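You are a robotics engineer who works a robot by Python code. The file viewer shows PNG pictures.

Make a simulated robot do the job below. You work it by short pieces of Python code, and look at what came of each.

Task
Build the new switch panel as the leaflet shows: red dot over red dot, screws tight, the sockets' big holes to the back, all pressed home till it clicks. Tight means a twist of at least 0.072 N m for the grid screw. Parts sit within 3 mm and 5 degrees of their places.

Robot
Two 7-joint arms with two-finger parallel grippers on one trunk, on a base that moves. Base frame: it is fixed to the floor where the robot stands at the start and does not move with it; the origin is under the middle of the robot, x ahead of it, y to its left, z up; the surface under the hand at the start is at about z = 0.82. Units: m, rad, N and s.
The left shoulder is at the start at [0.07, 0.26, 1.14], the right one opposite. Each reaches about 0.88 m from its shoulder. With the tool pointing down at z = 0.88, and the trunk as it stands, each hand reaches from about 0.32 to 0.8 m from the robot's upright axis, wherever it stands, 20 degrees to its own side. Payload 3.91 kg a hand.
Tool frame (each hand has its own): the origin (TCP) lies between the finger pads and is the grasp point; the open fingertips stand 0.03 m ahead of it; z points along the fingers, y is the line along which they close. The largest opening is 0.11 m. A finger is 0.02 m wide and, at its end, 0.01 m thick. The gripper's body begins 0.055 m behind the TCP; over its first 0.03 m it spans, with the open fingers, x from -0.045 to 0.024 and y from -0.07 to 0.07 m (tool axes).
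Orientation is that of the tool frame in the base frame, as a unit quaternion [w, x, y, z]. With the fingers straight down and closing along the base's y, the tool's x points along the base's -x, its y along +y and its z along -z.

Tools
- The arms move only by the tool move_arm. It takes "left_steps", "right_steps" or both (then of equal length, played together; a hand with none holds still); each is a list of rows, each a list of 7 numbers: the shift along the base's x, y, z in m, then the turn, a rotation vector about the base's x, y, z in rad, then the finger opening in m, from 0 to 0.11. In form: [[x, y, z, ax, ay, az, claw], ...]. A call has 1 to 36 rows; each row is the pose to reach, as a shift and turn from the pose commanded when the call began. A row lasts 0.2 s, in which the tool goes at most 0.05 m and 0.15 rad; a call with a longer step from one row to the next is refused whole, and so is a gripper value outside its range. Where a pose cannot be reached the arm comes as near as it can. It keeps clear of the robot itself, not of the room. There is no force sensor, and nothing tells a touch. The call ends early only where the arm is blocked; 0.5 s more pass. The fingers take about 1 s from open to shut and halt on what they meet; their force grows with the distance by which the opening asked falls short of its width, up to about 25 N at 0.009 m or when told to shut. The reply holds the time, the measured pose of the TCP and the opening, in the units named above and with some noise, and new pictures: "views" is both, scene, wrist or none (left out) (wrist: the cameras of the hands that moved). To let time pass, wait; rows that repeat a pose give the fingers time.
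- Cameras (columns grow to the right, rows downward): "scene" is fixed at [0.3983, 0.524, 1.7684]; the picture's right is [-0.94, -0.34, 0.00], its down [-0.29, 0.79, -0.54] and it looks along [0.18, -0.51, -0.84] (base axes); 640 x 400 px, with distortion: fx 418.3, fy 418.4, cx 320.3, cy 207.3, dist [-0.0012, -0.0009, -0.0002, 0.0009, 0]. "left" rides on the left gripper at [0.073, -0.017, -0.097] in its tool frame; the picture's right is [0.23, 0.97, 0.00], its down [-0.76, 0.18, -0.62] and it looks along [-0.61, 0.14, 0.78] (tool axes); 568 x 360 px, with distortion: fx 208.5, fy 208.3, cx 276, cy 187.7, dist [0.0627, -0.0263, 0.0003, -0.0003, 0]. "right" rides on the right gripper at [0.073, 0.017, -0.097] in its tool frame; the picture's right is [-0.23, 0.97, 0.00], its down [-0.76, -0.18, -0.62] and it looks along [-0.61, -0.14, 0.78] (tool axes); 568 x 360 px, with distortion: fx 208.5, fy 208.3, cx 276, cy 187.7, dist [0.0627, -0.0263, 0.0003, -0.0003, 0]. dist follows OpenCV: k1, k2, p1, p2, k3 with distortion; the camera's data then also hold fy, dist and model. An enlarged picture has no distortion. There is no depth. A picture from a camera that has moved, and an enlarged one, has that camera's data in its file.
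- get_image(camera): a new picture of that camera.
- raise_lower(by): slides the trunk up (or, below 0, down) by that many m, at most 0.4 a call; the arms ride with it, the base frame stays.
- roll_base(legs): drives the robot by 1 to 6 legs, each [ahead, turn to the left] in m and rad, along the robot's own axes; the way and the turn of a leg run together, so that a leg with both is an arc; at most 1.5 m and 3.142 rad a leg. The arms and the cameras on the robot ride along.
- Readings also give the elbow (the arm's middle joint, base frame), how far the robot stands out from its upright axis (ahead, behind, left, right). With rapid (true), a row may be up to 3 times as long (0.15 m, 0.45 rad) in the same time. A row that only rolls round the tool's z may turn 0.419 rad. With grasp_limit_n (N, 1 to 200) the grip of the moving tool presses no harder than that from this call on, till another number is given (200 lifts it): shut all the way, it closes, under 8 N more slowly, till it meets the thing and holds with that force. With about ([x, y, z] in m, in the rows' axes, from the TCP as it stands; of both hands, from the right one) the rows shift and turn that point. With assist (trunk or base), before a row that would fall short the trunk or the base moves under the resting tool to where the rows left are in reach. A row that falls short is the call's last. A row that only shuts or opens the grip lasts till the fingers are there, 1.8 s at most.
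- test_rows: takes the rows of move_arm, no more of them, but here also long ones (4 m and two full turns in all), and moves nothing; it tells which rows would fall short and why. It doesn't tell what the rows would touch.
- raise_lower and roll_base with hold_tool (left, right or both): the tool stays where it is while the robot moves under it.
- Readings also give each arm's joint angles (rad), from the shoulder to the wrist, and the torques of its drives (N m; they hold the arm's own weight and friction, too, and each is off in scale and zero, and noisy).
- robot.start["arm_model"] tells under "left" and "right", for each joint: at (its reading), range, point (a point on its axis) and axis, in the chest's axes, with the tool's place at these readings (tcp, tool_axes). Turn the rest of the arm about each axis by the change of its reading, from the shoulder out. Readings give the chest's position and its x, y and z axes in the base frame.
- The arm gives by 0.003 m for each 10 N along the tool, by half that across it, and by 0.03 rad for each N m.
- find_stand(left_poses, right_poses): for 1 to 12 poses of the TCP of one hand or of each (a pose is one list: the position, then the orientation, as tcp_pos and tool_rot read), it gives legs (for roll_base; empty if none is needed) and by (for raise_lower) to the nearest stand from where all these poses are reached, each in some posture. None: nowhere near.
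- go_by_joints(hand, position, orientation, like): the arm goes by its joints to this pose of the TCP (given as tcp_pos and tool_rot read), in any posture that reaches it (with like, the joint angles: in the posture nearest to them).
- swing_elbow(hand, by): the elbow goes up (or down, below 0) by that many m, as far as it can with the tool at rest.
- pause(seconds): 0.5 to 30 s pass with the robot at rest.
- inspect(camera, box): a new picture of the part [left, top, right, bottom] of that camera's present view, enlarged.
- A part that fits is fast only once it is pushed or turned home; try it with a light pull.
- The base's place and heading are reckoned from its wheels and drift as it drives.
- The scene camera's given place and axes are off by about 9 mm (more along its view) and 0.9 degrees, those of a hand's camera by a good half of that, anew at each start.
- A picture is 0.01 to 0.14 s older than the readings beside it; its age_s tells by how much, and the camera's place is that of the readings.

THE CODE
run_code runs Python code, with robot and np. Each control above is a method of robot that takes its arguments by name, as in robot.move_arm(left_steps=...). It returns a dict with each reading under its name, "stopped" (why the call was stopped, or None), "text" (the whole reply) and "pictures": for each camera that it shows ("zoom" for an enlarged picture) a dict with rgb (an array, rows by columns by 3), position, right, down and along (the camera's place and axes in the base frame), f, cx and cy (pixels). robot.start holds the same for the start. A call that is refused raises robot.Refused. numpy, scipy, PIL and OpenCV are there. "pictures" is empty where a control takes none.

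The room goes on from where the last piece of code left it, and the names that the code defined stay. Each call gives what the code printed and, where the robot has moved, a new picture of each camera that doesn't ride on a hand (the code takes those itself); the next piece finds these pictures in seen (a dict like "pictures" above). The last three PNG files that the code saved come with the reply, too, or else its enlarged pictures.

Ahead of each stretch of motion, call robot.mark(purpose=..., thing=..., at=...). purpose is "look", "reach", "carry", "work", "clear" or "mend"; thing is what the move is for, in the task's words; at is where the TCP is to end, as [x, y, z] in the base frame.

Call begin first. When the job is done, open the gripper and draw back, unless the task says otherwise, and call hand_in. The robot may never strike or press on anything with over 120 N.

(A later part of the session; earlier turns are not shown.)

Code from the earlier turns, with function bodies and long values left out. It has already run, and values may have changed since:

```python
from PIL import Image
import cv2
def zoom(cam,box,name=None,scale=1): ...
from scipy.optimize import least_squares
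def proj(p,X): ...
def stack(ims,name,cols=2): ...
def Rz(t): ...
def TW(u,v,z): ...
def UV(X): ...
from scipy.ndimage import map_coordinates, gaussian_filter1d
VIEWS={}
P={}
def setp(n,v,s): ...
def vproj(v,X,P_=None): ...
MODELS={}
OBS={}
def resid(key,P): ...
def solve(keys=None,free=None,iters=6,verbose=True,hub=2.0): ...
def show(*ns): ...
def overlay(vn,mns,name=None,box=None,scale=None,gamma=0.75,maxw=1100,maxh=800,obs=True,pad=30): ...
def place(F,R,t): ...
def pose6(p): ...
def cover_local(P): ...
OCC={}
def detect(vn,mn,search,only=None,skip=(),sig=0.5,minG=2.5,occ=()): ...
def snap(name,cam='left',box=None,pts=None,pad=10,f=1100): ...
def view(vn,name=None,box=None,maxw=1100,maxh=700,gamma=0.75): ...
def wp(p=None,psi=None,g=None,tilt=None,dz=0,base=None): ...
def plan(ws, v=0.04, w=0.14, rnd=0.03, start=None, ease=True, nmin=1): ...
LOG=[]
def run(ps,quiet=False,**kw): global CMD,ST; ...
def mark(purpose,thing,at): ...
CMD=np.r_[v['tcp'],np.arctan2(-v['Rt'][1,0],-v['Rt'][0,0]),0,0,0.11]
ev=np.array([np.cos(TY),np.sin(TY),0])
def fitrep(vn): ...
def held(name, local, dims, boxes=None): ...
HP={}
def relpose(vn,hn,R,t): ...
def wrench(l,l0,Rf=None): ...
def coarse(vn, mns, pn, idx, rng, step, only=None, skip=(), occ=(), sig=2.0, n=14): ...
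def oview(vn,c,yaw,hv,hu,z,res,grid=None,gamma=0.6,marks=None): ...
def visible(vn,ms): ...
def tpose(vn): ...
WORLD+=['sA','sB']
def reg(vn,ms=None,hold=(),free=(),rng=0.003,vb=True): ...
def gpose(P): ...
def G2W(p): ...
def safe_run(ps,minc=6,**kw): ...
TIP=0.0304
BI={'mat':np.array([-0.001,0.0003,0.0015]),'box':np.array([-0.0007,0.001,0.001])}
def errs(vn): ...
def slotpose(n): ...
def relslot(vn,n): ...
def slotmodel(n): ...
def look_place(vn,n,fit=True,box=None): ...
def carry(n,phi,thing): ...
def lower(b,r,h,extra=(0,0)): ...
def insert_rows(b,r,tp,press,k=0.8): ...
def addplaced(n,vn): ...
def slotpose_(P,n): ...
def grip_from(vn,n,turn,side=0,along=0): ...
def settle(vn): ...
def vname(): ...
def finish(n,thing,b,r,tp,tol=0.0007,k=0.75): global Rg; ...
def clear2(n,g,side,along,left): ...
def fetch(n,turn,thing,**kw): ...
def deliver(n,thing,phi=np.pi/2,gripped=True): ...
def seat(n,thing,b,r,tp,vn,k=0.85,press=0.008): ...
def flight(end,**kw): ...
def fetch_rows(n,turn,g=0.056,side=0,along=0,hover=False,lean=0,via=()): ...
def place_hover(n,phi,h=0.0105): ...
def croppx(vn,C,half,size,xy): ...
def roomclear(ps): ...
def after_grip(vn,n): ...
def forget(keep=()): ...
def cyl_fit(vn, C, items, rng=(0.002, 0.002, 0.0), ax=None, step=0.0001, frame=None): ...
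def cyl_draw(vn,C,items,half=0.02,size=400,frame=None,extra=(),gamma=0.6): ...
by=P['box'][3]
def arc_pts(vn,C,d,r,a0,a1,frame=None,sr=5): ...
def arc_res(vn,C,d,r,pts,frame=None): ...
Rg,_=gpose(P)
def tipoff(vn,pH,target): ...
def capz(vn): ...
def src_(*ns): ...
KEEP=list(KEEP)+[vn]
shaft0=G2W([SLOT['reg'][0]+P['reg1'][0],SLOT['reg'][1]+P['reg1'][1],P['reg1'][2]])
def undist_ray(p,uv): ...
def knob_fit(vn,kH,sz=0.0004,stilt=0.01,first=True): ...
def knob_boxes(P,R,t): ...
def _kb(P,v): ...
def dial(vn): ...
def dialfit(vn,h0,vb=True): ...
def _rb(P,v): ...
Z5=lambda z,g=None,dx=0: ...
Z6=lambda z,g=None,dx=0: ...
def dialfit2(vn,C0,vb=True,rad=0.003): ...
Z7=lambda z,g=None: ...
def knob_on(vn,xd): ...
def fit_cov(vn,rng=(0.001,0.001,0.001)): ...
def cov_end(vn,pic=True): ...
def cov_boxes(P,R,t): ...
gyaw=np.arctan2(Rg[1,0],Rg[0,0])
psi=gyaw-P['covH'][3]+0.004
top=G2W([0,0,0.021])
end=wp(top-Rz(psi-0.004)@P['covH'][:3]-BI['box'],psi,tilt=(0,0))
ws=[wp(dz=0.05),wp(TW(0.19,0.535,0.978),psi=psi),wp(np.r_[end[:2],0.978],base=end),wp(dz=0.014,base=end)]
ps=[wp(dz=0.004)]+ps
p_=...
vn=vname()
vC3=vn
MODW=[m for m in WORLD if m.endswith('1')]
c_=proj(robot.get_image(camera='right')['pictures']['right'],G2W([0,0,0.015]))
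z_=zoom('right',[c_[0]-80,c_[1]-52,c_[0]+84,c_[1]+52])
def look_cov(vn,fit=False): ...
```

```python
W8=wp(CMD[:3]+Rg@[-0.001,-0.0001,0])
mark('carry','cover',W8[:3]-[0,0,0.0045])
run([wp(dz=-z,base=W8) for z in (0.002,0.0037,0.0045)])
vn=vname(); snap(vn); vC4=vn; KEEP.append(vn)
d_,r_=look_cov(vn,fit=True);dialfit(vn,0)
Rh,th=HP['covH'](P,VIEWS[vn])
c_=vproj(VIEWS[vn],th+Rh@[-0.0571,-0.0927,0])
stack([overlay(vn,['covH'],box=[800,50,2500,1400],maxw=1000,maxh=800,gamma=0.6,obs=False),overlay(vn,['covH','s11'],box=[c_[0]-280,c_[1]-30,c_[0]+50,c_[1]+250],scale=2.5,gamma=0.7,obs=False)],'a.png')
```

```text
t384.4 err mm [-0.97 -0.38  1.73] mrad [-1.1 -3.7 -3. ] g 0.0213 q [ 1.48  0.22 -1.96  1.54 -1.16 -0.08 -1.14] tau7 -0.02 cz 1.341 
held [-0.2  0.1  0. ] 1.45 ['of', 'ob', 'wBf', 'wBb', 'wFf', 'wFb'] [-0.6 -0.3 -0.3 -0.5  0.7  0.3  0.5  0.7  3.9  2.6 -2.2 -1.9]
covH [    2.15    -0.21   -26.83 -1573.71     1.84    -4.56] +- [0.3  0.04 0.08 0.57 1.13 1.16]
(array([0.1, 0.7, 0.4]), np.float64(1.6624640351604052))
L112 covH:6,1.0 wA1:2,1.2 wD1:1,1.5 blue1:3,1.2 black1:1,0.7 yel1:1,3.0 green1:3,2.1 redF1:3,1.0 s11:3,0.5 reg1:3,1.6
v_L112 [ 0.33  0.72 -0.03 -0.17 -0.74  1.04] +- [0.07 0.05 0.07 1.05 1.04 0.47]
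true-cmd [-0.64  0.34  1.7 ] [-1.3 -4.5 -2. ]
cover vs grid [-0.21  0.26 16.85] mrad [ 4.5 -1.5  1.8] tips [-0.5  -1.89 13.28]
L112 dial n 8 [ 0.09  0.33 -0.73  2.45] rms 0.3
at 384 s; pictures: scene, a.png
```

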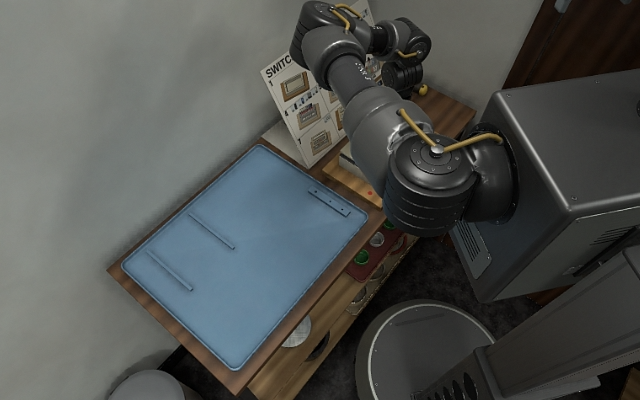

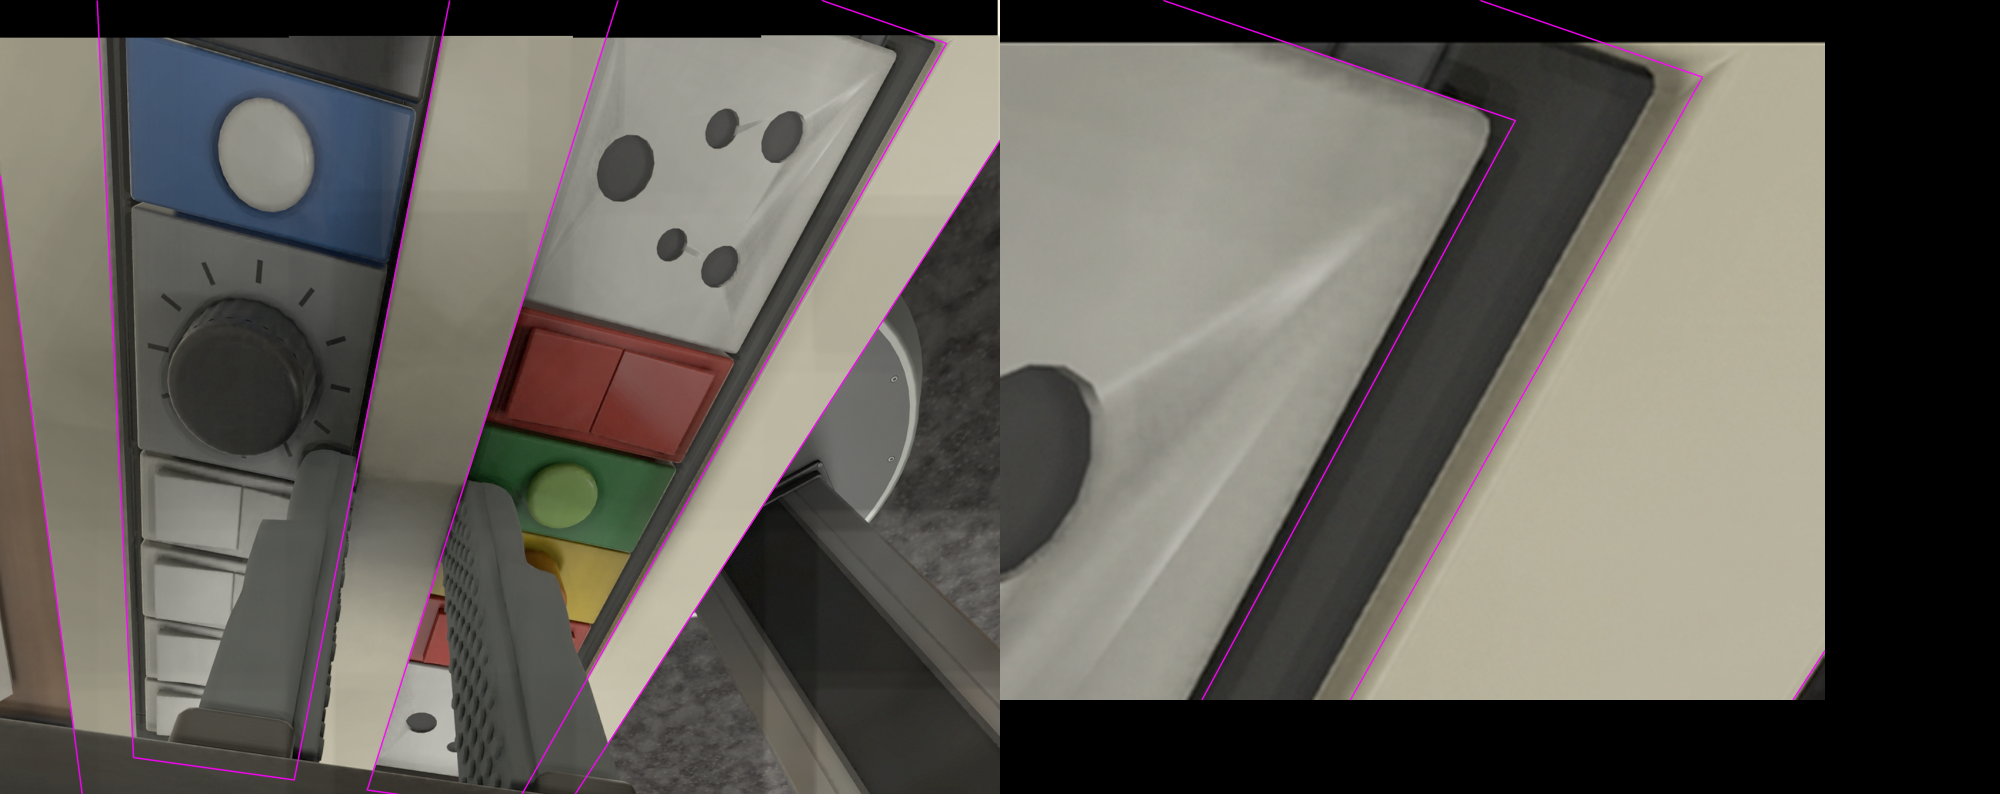

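```python
W9=wp(dz=-0.001)
run([W9,wp(g=0.026,base=W9)])
vn=vname(); snap(vn); vC5=vn; KEEP.append(vn)
setp('covP',[0,0,0.0068,0,0,0],[0.002,0.002,0.003,0.02,0.03,0.03])
def covpose(P):
    R,t=gpose(P);Rc,tc=pose6(P['covP']);return R@Rc,R@tc+t
MODELS['covP']=(['covP','cd'],lambda P,v:place(cover_local(P),*covpose(P)))
overlay(vn,['covP'],'a.png',box=[500,0,2900,1500],maxw=1400,gamma=0.6,obs=False)
c_=proj(robot.get_image(camera='right')['pictures']['right'],G2W([0,0,0.015]))
z_=zoom('right',[c_[0]-80,c_[1]-52,c_[0]+84,c_[1]+52])
Image.fromarray((255*(z_['rgb']/255)**0.7).astype(np.uint8)).resize((1136,720),Image.LANCZOS).save('b.png')
```

```text
t385.3 err mm [-3.24 -0.33  1.42] mrad [-2.7 -4.9 -3.2] g 0.0262 q [ 1.48  0.22 -1.96  1.54 -1.16 -0.09 -1.13] tau7 -0.04 cz 1.341
at 385 s; pictures: scene, a.png, b.png
```

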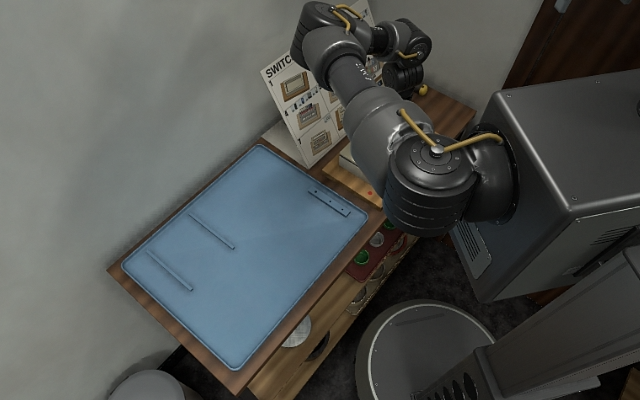

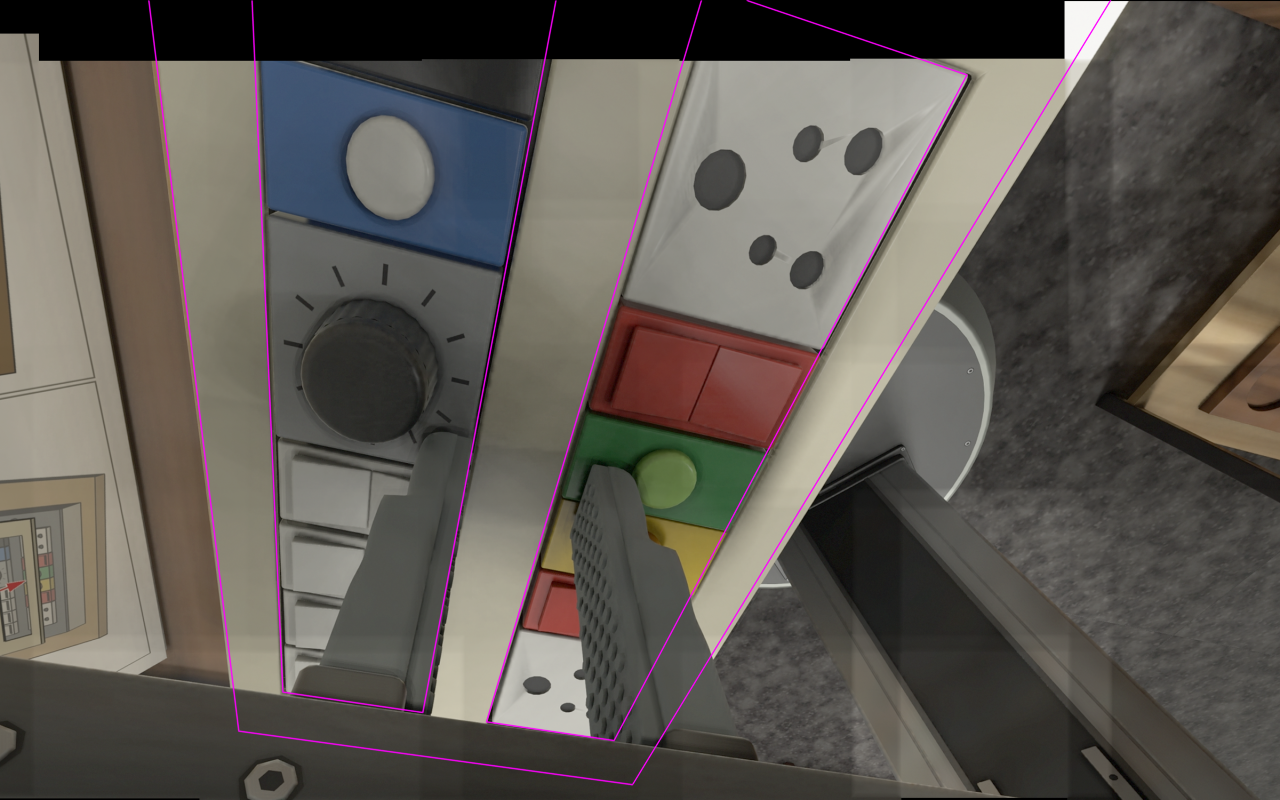

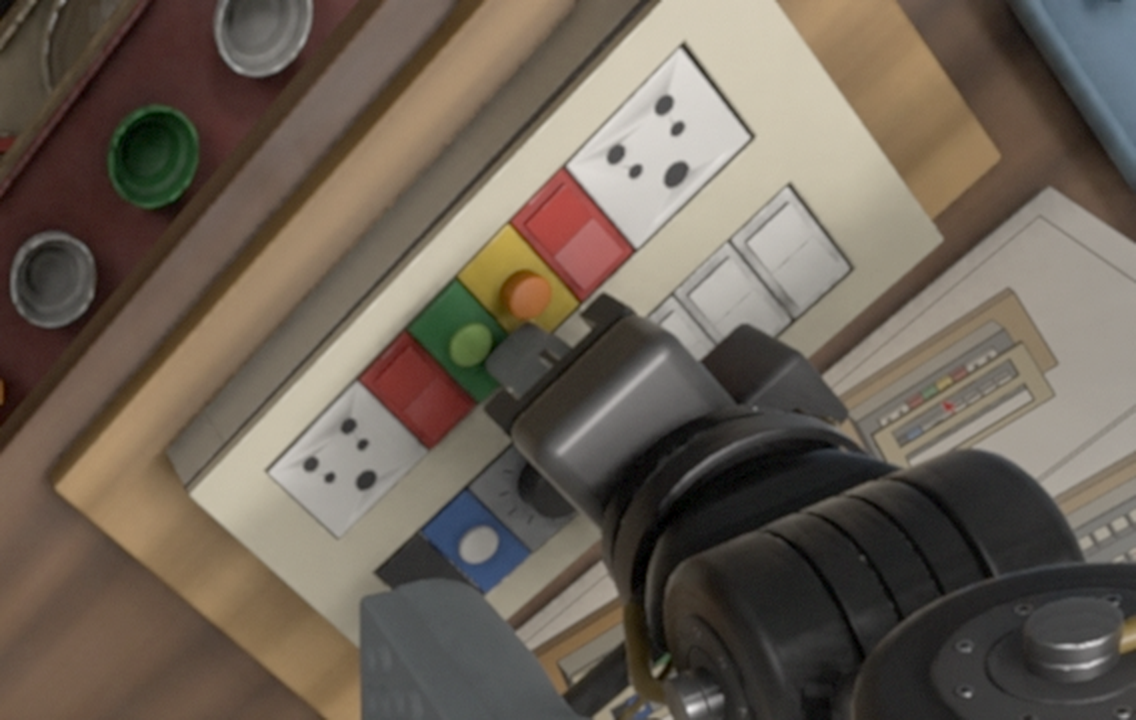

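```python
MOD0=dict(MODELS)
from scipy.ndimage import center_of_mass
def blobc(vn,C,r0,dark=True):
    # centre of a round mark near C (world), found in a rectified patch
    res=0.00005;n=int(round((r0+0.003)/res));d=oview(vn,C,gyaw,n*res,n*res,C[2],res,gamma=1.0).astype(np.float32)
    th=np.linspace(0,2*np.pi,90,endpoint=False);c=np.array([n,n],float);rr=np.arange(r0/res-30,r0/res+30,0.5)
    for it in range(3):
        G=(c+rr[None,:,None]*np.c_[np.cos(th),np.sin(th)][:,None]).astype(np.float32);I=cv2.remap(d,G[...,0],G[...,1],cv2.INTER_LINEAR)
        j=np.linalg.norm(gaussian_filter1d(I,4,axis=1,order=1),axis=2).argmax(1);pt=c+rr[j][:,None]*np.c_[np.cos(th),np.sin(th)]
        o=least_squares(lambda x:np.linalg.norm(pt-x[:2],axis=1)-x[2],np.r_[c,r0/res],loss='cauchy',f_scale=2);c=o.x[:2]
    return C+Rz(gyaw)@[(n-c[1])*res,(n-c[0])*res,0],o.x[2]*res
d=oview(vC4,G2W([-0.034,-0.069,0]),gyaw,0.025,0.025,G2W([0,0,0.009])[2],0.0001,grid=0.005)
d2=oview(vC5,G2W([-0.034,-0.069,0]),gyaw,0.025,0.025,G2W([0,0,0.009])[2],0.0001,grid=0.005)
# register the new view to the last one by the modules' own faces
def relreg(vn,vref,patches):
    uvs=[];Xs=[]
    for it in range(3):
        uvs=[];Xs=[]
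        for (x,y,z,hx,hy) in patches:
            C=G2W([x,y,z]);a=oview(vref,C,gyaw,hx,hy,C[2],0.0001,gamma=0.6).mean(2).astype(np.float32);b=oview(vn,C,gyaw,hx+0.003,hy+0.003,C[2],0.0001,gamma=0.6).mean(2).astype(np.float32)
            hp=lambda i:cv2.GaussianBlur(i,(0,0),1.2)-cv2.GaussianBlur(i,(0,0),8)
            m=cv2.matchTemplate(hp(b),hp(a)[6:-6,6:-6],cv2.TM_CCOEFF_NORMED);r,c=np.unravel_index(m.argmax(),m.shape)
            if m.max()<0.55 or min(r,c)<1 or r>m.shape[0]-2 or c>m.shape[1]-2: continue
            dr=0.5*(m[r-1,c]-m[r+1,c])/(m[r-1,c]-2*m[r,c]+m[r+1,c]);dc=0.5*(m[r,c-1]-m[r,c+1])/(m[r,c-1]-2*m[r,c]+m[r,c+1])
            Xs.append(C);uvs.append(vproj(VIEWS[vn],C+Rz(gyaw)@[-(r+dr-36)*1e-4,-(c+dc-36)*1e-4,0]))
        def f(x):
            P['v_'+vn][:]=x;return np.r_[(vproj(VIEWS[vn],np.array(Xs))-np.array(uvs)).ravel()/0.4,x[:3]/0.0015,x[3:]/0.0015]
        o=least_squares(f,P['v_'+vn].copy(),x_scale=1e-3,loss='soft_l1',diff_step=None);f(o.x)
    print(vn,'patches',len(Xs),'res px',(o.fun[:-6]*0.4).round(1),'v',(o.x*1000).round(2))
PATCH=[(0.034+0.0175*np.cos(a)+0.00009,-0.023+0.0175*np.sin(a)+0.0003,0.009,0.0035,0.0035) for a in np.radians([-30,-60,-90,-120,-150])]+[(0.034,-0.0575,0.0105,0.011,0.010),(-0.0235,-0.069,0.009,0.006,0.006),(-0.04,-0.078,0.009,0.009,0.006),(-0.04,-0.060,0.009,0.009,0.006),(-0.034,-0.0345,0.0105,0.006,0.010),(0.045,0.0115,0.0115,0.008,0.010),(0.045,0.0345,0.0115,0.008,0.010)]
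relreg(vC5,vC4,PATCH);print(errs(vC5))
def fit_covP(vn):
    for k in [k for k in OBS if k[1]=='covP']: del OBS[k]
    c=coarse(vn,'covP','covP',[0,2],[0.0015,0.003],[0.0002]*2,only=('of','ob'),sig=1.5,n=10)
    for sr in(6,3):
        detect(vn,'covP',sr,only=('of','ob'),sig=0.6,minG=2);solve([(vn,'covP')],free=['covP'],verbose=False)
    print(c[0],list(OBS[(vn,'covP')]),resid((vn,'covP'),P).round(1));show('covP')
setp('covP',[0,0,0.008,0,0,0],[0.002,0.0001,0.003,0.02,0.01,0.003])
fit_covP(vC5)
overlay(vC5,['covP'],'a.png',box=[500,0,2900,1500],maxw=1400,gamma=0.6)
stack([d,d2],'b.png')
```

```text
L113 patches 12 res px [ 0.1 -0.   0.1 -0.  -0.1 -0.  -0.  -0.1 -0.  -0.1 -0.   0.   0.   0.  -0.  -0.  -0.   0.  -0.   0.1 -0.5  0.   0.7  0.2] v [ 0.91  0.89 -0.21  0.59 -0.32  1.18]
true-cmd [-2.33  0.56  1.22] [-2.1 -5.2 -2. ]
[0.1 1.2] ['of', 'ob'] [-0.   0.1  0.  -0. ]
covP [ 0.26  0.    8.81 -2.72 -6.77 -0.01] +- [0.13 0.1  0.1  0.82 1.4  2.99]
at 385 s; pictures: a.png, b.png
```

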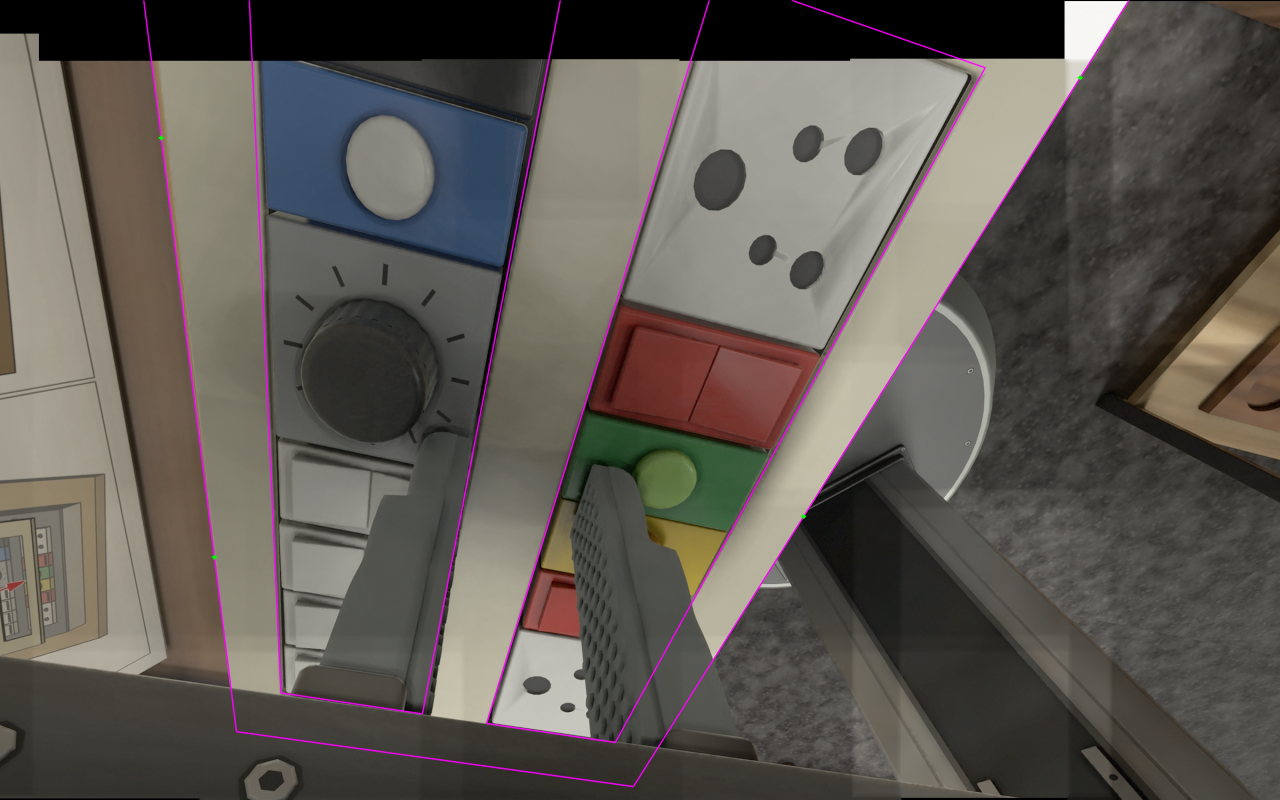

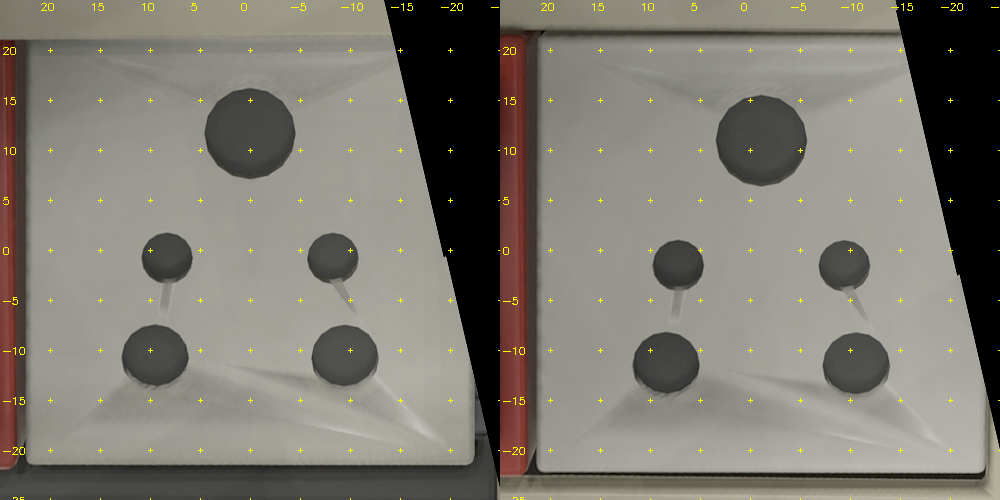

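```python
print(wrench(LOG[-1],LOG[-2]))
R_,t_=tpose(vC5);tipn=Rg.T@(t_-G2W([0,0,0]))-[0,0,TIP];print(tipn*1000)
WA=wp(CMD[:3]+Rg@[-tipn[0]*0.8,-tipn[1]*0.6,0],g=0.0);zc=CMD[2]-tipn[2]   # command for tips at grid top
ZA=lambda h,dx=0,g=0.0:wp(np.r_[WA[:2],zc+h]+Rg@[dx,0,0],g=g,base=WA)
mark('work','cover',np.r_[WA[:2],zc+0.0067]);l6=LOG[-1]
run([wp(g=0.0),ZA(0.0115),ZA(0.0085),ZA(0.004),ZA(-0.001,0.0003),ZA(-0.005,0.0005),ZA(-0.005,0.0005)]);print('press',wrench(LOG[-1],l6))
vn=vname(); snap(vn); vC6=vn; KEEP.append(vn)
relreg(vn,vC4,PATCH);print(errs(vn));R_,t_=tpose(vn);print('tips',(Rg.T@(t_-G2W([0,0,0]))-[0,0,TIP])*1000)
fit_covP(vn)
overlay(vn,['covP'],'a.png',box=[500,0,2900,1500],maxw=1400,gamma=0.6)
c_=proj(robot.get_image(camera='right')['pictures']['right'],G2W([0,0,0.015]))
z_=zoom('right',[c_[0]-80,c_[1]-52,c_[0]+84,c_[1]+52])
Image.fromarray((255*(z_['rgb']/255)**0.7).astype(np.uint8)).resize((1136,720),Image.LANCZOS).save('b.png')
```

```text
(array([-0., -0.,  0.]), array([-0.13, -0.1 ,  0.02]))
[-2.1695 -2.2507 11.801 ]
t387.3 err mm [-2.79  0.33 12.23] mrad [-5.9 -9.3 -4.2] g 0.0001 q [ 1.47  0.22 -1.96  1.52 -1.15 -0.09 -1.16] tau7 0.0 cz 1.340 
press (array([-0. ,  0.2, 18.7]), array([ 0.58,  0.08, -0.04]))
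L114 patches 12 res px [ 0.2 -0.1  0.1 -0.  -0.  -0.  -0.   0.  -0.2 -0.2 -0.   0.1 -0.1  0.   0.1 -0.1  0.  -0.  -0.   0.1 -0.   0.2  0.1 -0. ] v [0.12 0.08 0.58 0.27 0.28 2.33]
true-cmd [-2.68  0.41 12.8 ] [-5.6 -9.  -1.8]
tips [-0.2211 -1.1572  6.5851]
[ 0.3 -1. ] ['of', 'ob'] [-0.   0.1  0.  -0. ]
covP [ 0.57 -0.    7.75 -2.95 -5.91 -0.06] +- [0.14 0.1  0.09 0.77 1.24 2.99]
at 387 s; pictures: scene, a.png, b.png
```

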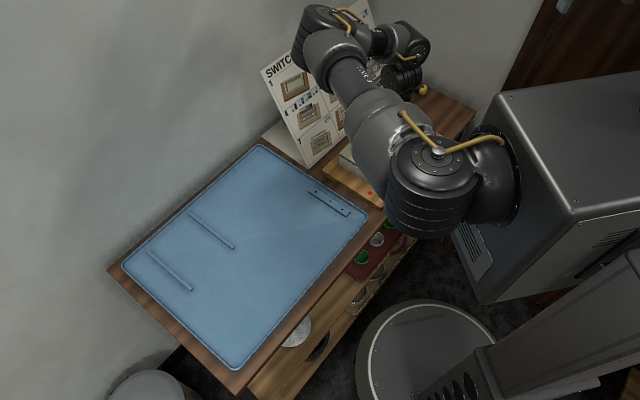

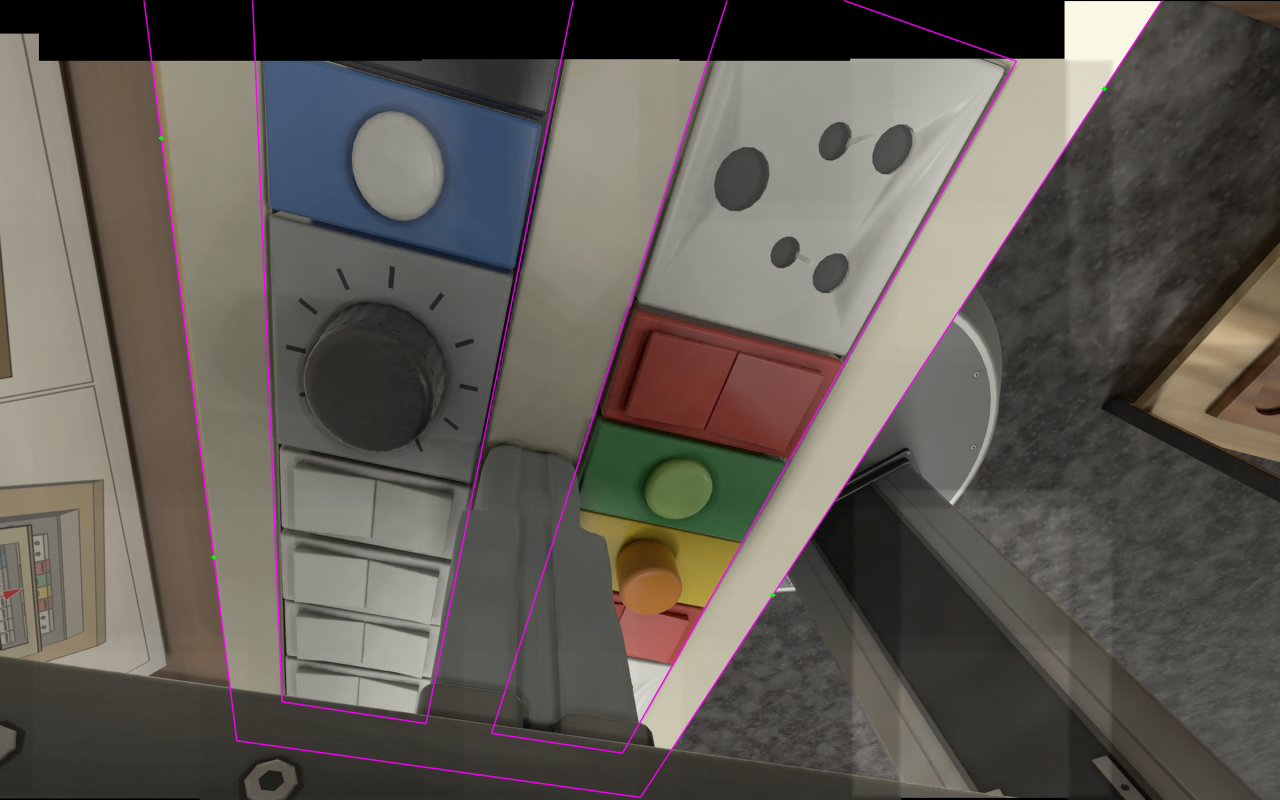

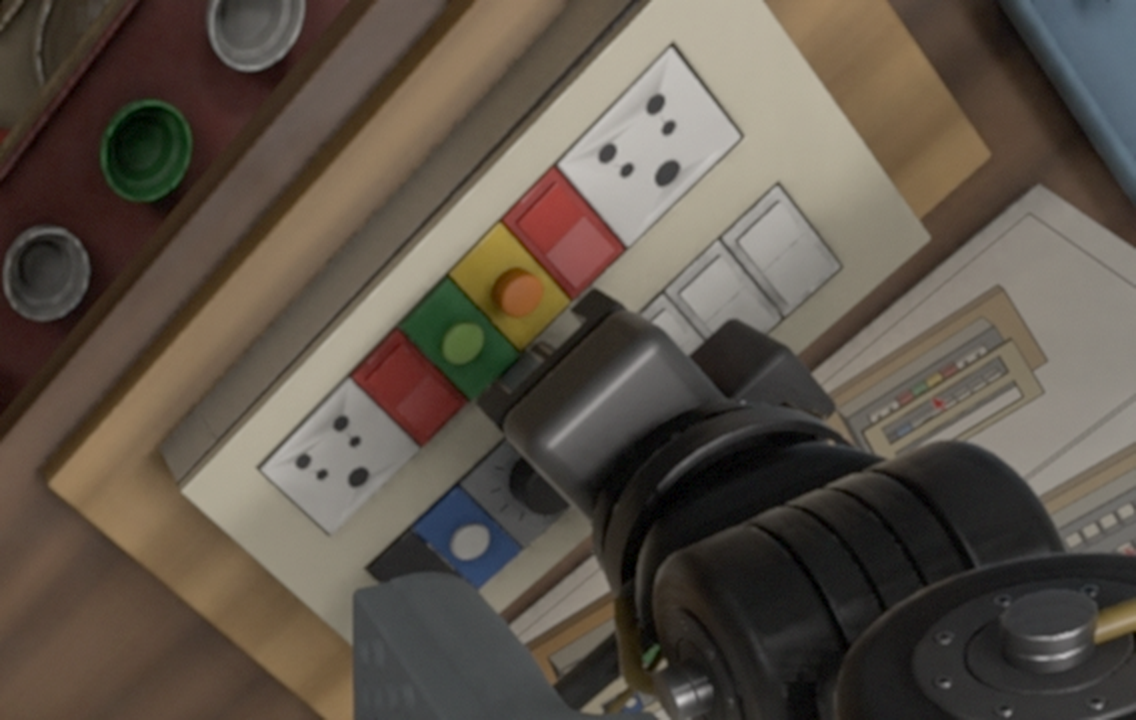

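```python
run([ZA(-0.008,0.0007),ZA(-0.0105,0.0009),ZA(-0.0105,0.0009)]);print('press',wrench(LOG[-1],l6))
vn=vname(); snap(vn); vC7=vn
relreg(vn,vC4,PATCH);R_,t_=tpose(vn);print('tips',(Rg.T@(t_-G2W([0,0,0]))-[0,0,TIP])*1000);fit_covP(vn)
run([ZA(-0.002,0.0004),ZA(0.007),ZA(0.012)]);print(wrench(LOG[-1],l6))
vn=vname(); snap(vn); vC8=vn; KEEP.append(vn)
relreg(vn,vC4,PATCH);R_,t_=tpose(vn);print('tips',(Rg.T@(t_-G2W([0,0,0]))-[0,0,TIP])*1000);fit_covP(vn)
ims=[]
for v_ in (vC5,vC6,vC7,vC8):
    C=G2W([-0.054,-0.086,0.009]);ims.append(oview(v_,C,gyaw,0.01,0.008,C[2],0.00004,gamma=0.7))
for v_ in (vC5,vC6,vC7,vC8):
    C=G2W([0.058,-0.046,0.009]);ims.append(oview(v_,C,gyaw,0.018,0.008,C[2],0.00004,gamma=0.6)[:500])
stack(ims,'a.png',4)
```

```text
t388.1 err mm [-3.17  0.44 17.62] mrad [ -6.1 -10.3  -4.2] g 0.0001 q [ 1.46  0.22 -1.96  1.51 -1.15 -0.09 -1.16] tau7 -0.08 cz 1.340 
press (array([-0.9,  5.5, 31.6]), array([0.03, 0.29, 0.04]))
L115 patches 12 res px [ 0.3 -0.1  0.1 -0.  -0.  -0.  -0.1 -0.  -0.2 -0.2 -0.1  0.1 -0.1  0.   0.1 -0.1  0.1  0.  -0.1  0.1 -0.1  0.3  0.1  0. ] v [0.09 0.11 0.58 0.37 0.32 2.36]
tips [-0.2496 -1.1642  6.4871]
[-0.1  0. ] ['of', 'ob'] [-0.   0.1  0.  -0. ]
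covP [ 0.55 -0.    7.7  -2.93 -6.05 -0.06] +- [0.14 0.1  0.09 0.77 1.24 2.99]
t389.6 err mm [-2.97  1.26  1.65] mrad [-1.  -5.4 -2. ] g 0.0001 q [ 1.48  0.22 -1.96  1.54 -1.16 -0.09 -1.14] tau7 -0.03 cz 1.341 
(array([ 0. , -2.3, -0.5]), array([ 0.71,  0.03, -0.01]))
L116 patches 12 res px [ 0.1  0.   0.   0.   0.   0.   0.   0.1 -0.  -0.  -0.1  0.1  0.  -0.  -0.  -0.   0.  -0.   0.1  0.  -0.3 -0.2  0.  -0. ] v [ 0.89 -0.29 -0.5  -0.26  0.56 -0.2 ]
tips [-0.335  -0.4258 11.9346]
[0.5 0.8] ['of', 'ob'] [-0.   0.1  0.  -0. ]
covP [ 0.99 -0.    8.48 -2.89 -6.17 -0.08] +- [0.13 0.1  0.1  0.78 1.3  2.99]
at 390 s; pictures: scene, a.png
```

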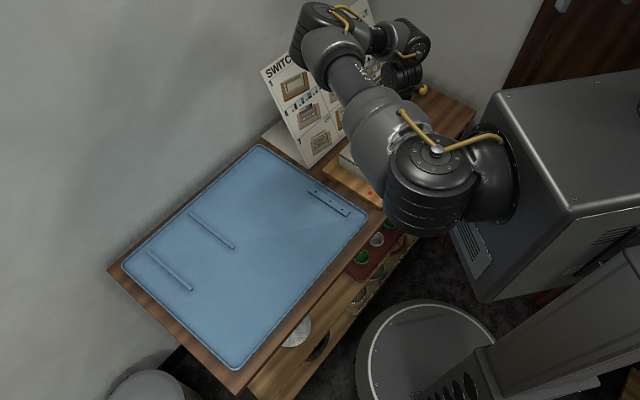

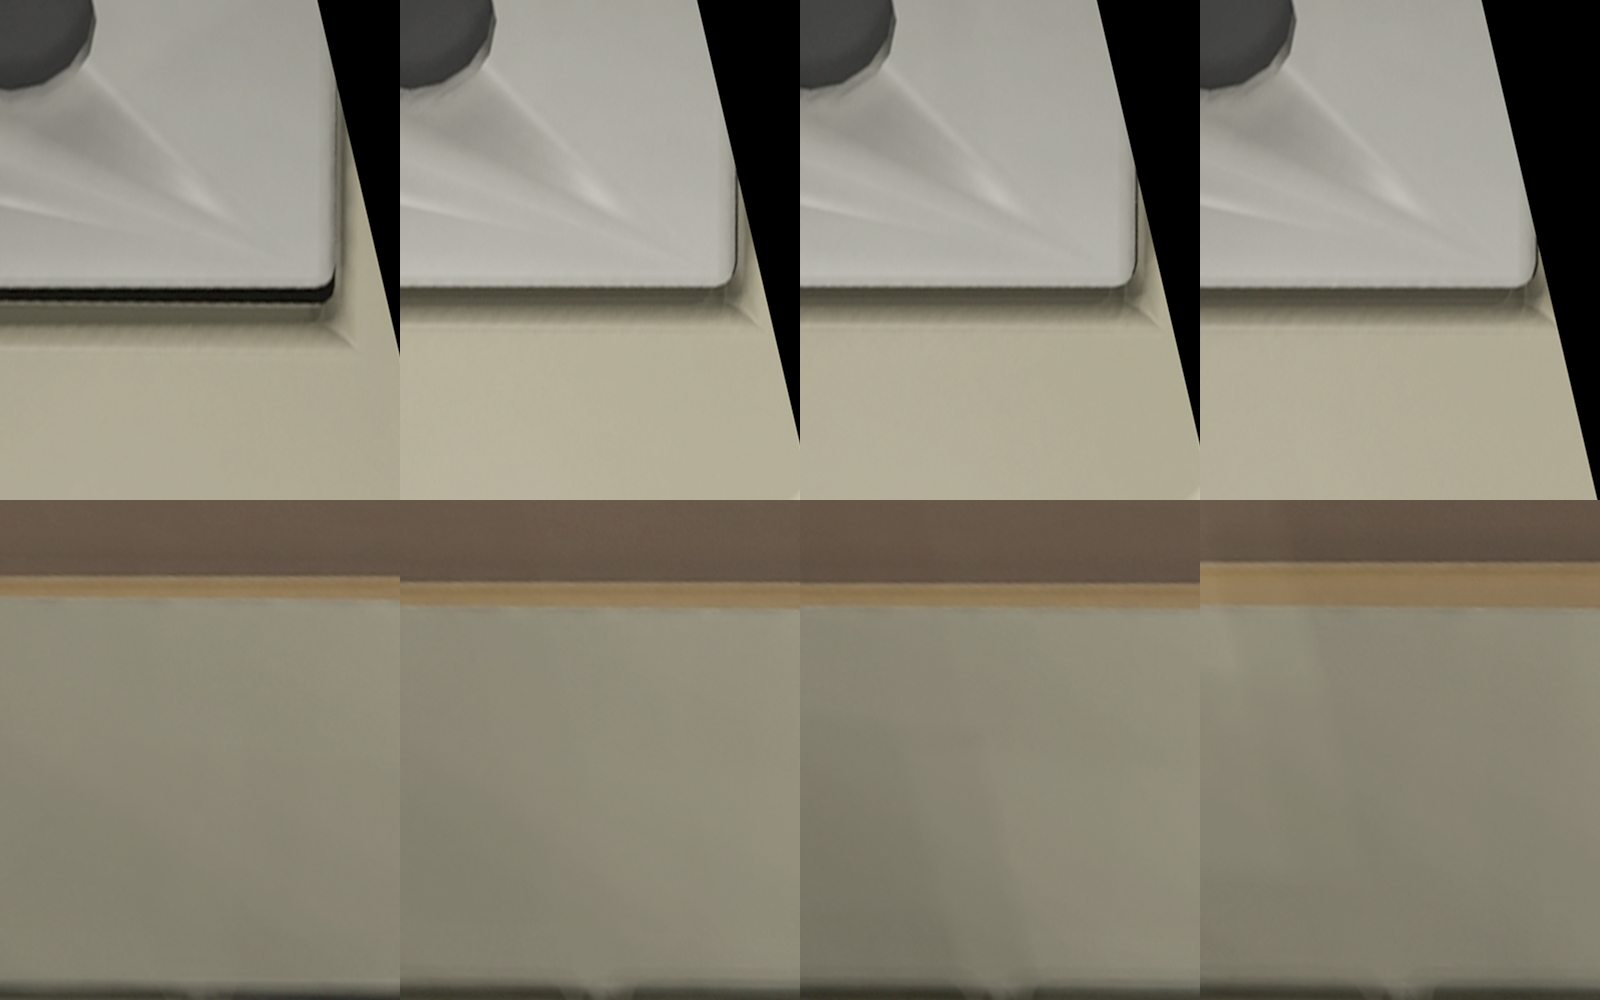

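```python
c0=CMD.copy();endp=c0[:3]+[0,0,0.13]-0.015*ev
ps=[wp(c0[:3]+(endp-c0[:3])*[k*k,k*k,k],g=g_) for k,g_ in ((0.08,0),(0.25,0),(0.5,0.02),(0.75,0.05),(0.92,0.075),(1,0.09))]
mark('clear','cover',endp);safe_run(ps)
vn=vname(); snap(vn); vF=vn; KEEP.append(vn)
view(vn,'a.png',box=[700,200,2400,1500],maxw=1400,maxh=1100,gamma=0.65)
c_=proj(robot.get_image(camera='right')['pictures']['right'],G2W([0,0,0.0]))
z_=zoom('right',[c_[0]-88,c_[1]-60,c_[0]+88,c_[1]+52])
Image.fromarray((255*(z_['rgb']/255)**0.7).astype(np.uint8)).resize((1136,720),Image.LANCZOS).save('b.png')
```

```text
rows 6 clear (280, 127) t391.2 err mm [-2.3   0.44  1.44] mrad [-5.1 -4.5 -3.1] g 0.0902 q [ 1.78  0.23 -1.95  1.78 -1.2   0.13 -0.93] tau7 -0.06 cz 1.341
at 391 s; pictures: scene, a.png, b.png
```

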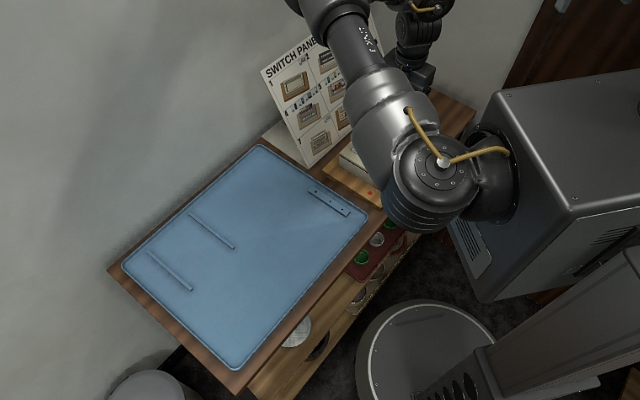

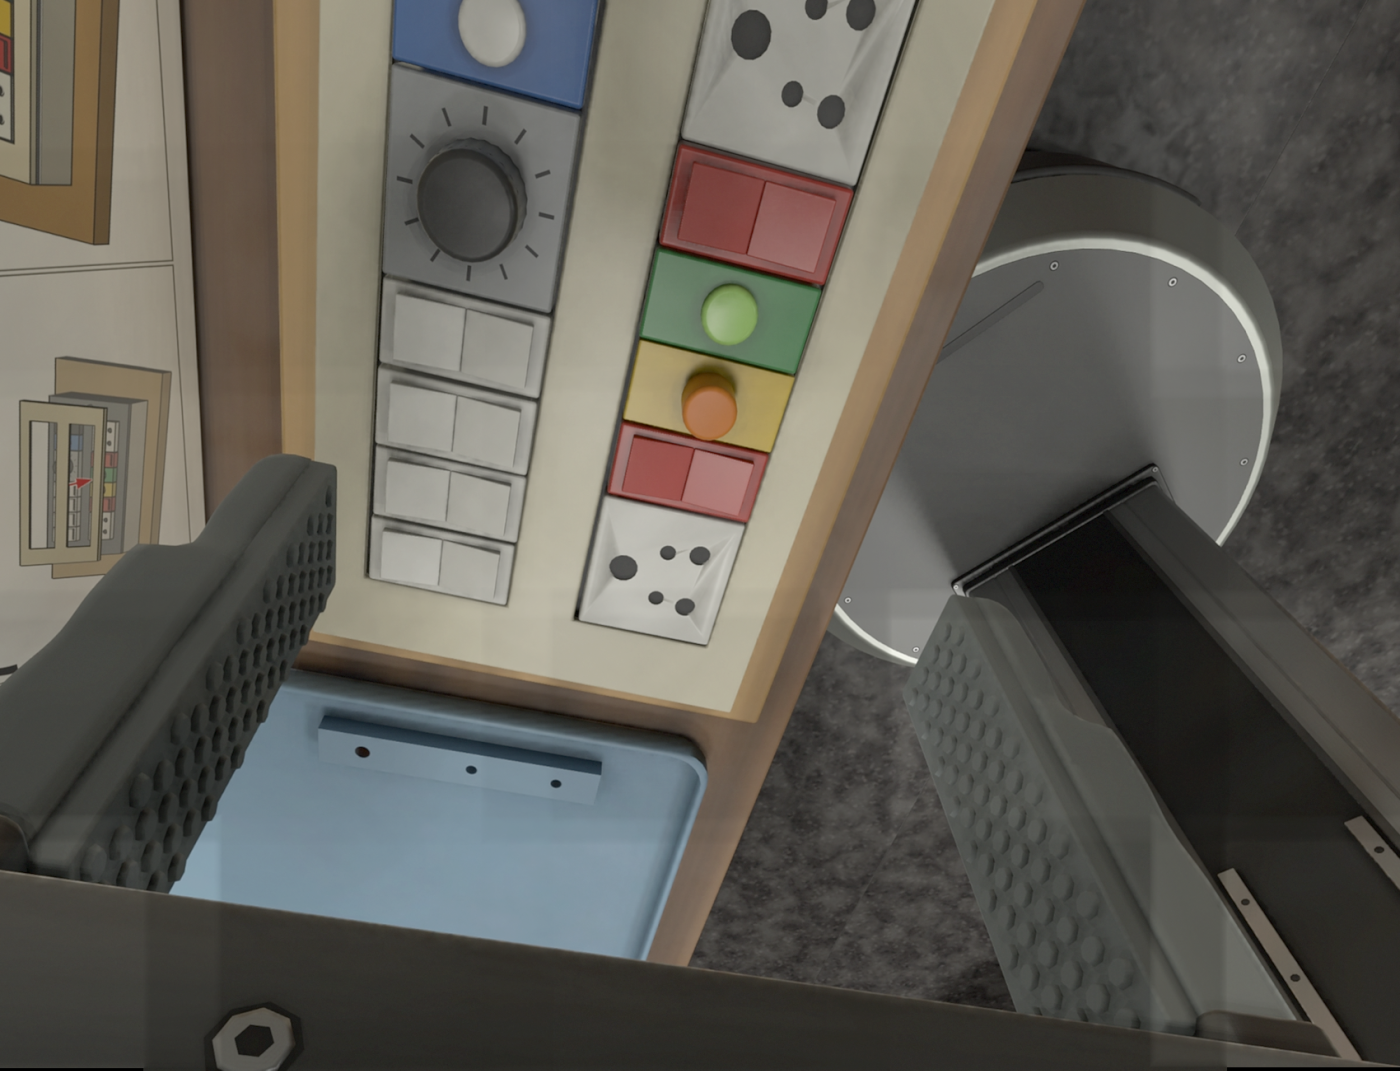

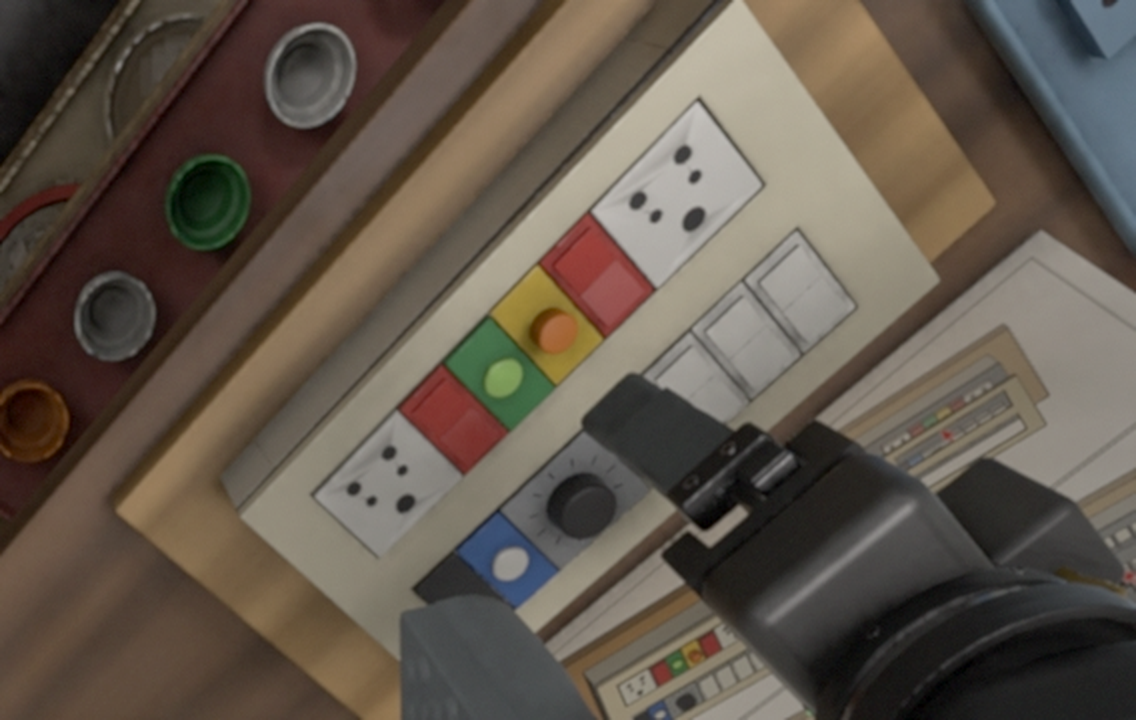

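```python
PATCH2=PATCH+[(-0.0235,0.069,0.009,0.007,0.007),(-0.04,0.078,0.009,0.009,0.006),(-0.04,0.060,0.009,0.009,0.006)]
coarse(vF,visible(vF,MODW),'v_'+vF,[0,1,2],[0.002]*3,[0.0003]*3,occ=['knob','fuse'],n=8)
relreg(vF,vC4,PATCH)
setp('covP',[0,0,0.007,0,0,0],[0.002,0.002,0.003,0.02,0.02,0.02])
for sr in (4,3):
    detect(vF,'covP',sr,only=('o',),sig=0.6,minG=1.5);solve([(vF,'covP')],free=['covP'],verbose=False)
print(list(OBS[(vF,'covP')]),resid((vF,'covP'),P).round(1));show('covP')
C=G2W([0,0,0.008]);im=oview(vF,C,gyaw,0.082,0.126,C[2],0.0002,gamma=0.65)
stack([im],'a.png',1)
pr_=robot.get_image(camera='right')['pictures']['right'];ims=[]
for y_ in (0.10,0,-0.10):
    c_=proj(pr_,G2W([-0.073,y_,0.0]));z_=zoom('right',[c_[0]-30,c_[1]-19,c_[0]+30,c_[1]+19]);ims.append((255*(z_['rgb']/255)**0.6).astype(np.uint8))
stack(ims,'b.png',3)
```

```text
L117 patches 12 res px [ 0.1  0.4 -0.1  0.6 -0.2  0.3 -0.2  0.3  0.3  0.1 -0.2 -0.1  0.3  0.   0.  -0.2 -0.1  0.   0.4 -0.2  0.1 -5.6 -0.4 -4.6] v [ 0.64  0.73 -0.81 -0.48  0.33  1.61]
['of', 'ob', 'ol'] [ 0.  -0.  -0.   0.1  0.   0. ]
covP [ 0.16 -0.34  6.84 -7.95  2.33 -1.23] +- [0.11 0.49 0.24 1.27 4.28 4.7 ]
at 391 s; pictures: a.png, b.png
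```

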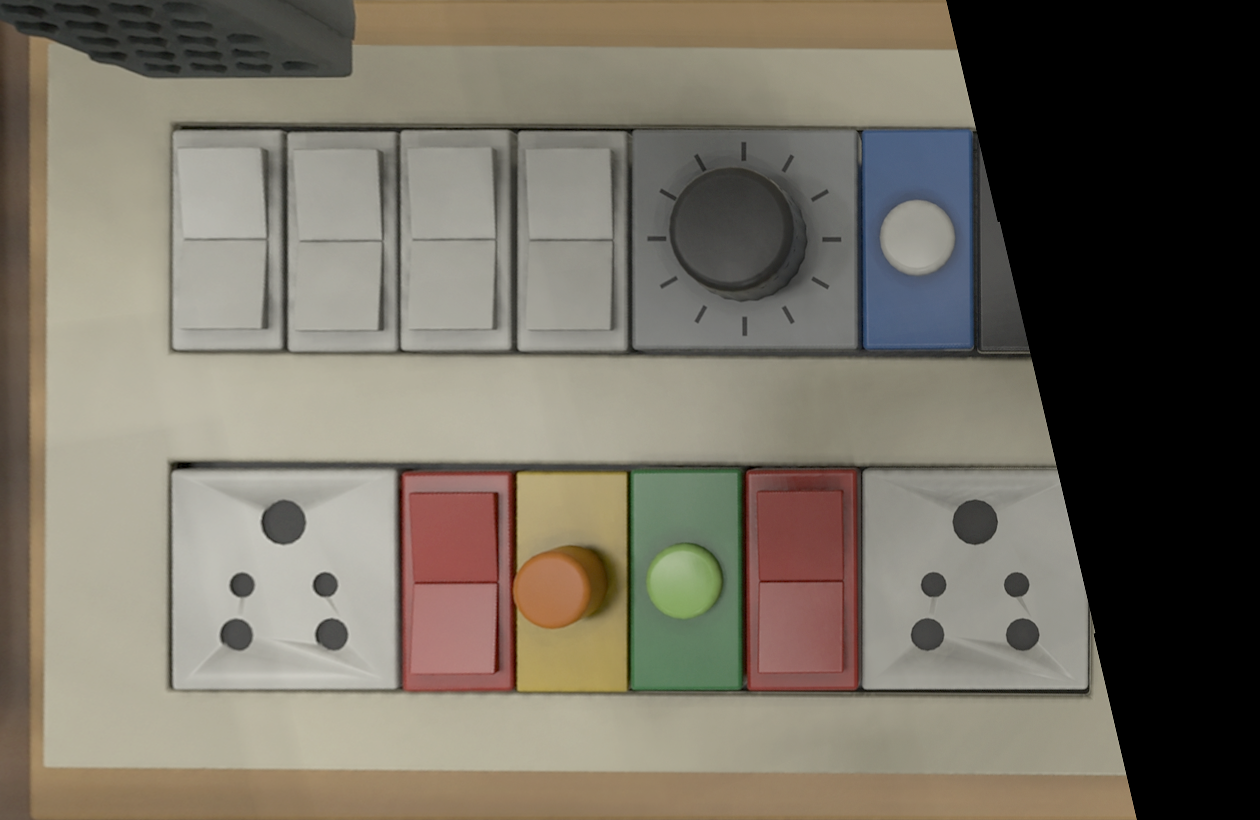

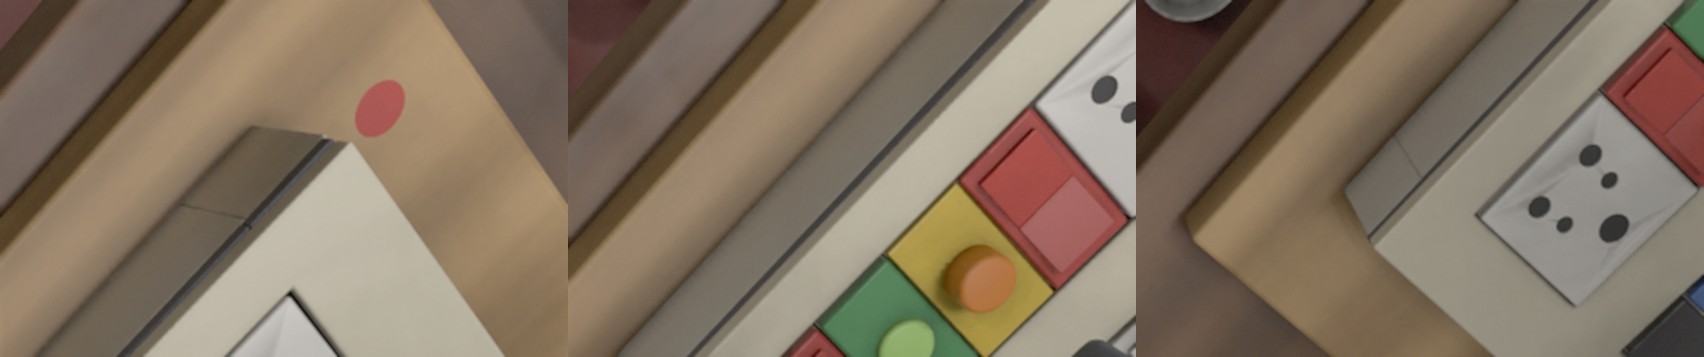

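Request:
hand_in()

```text
Handed in.
```

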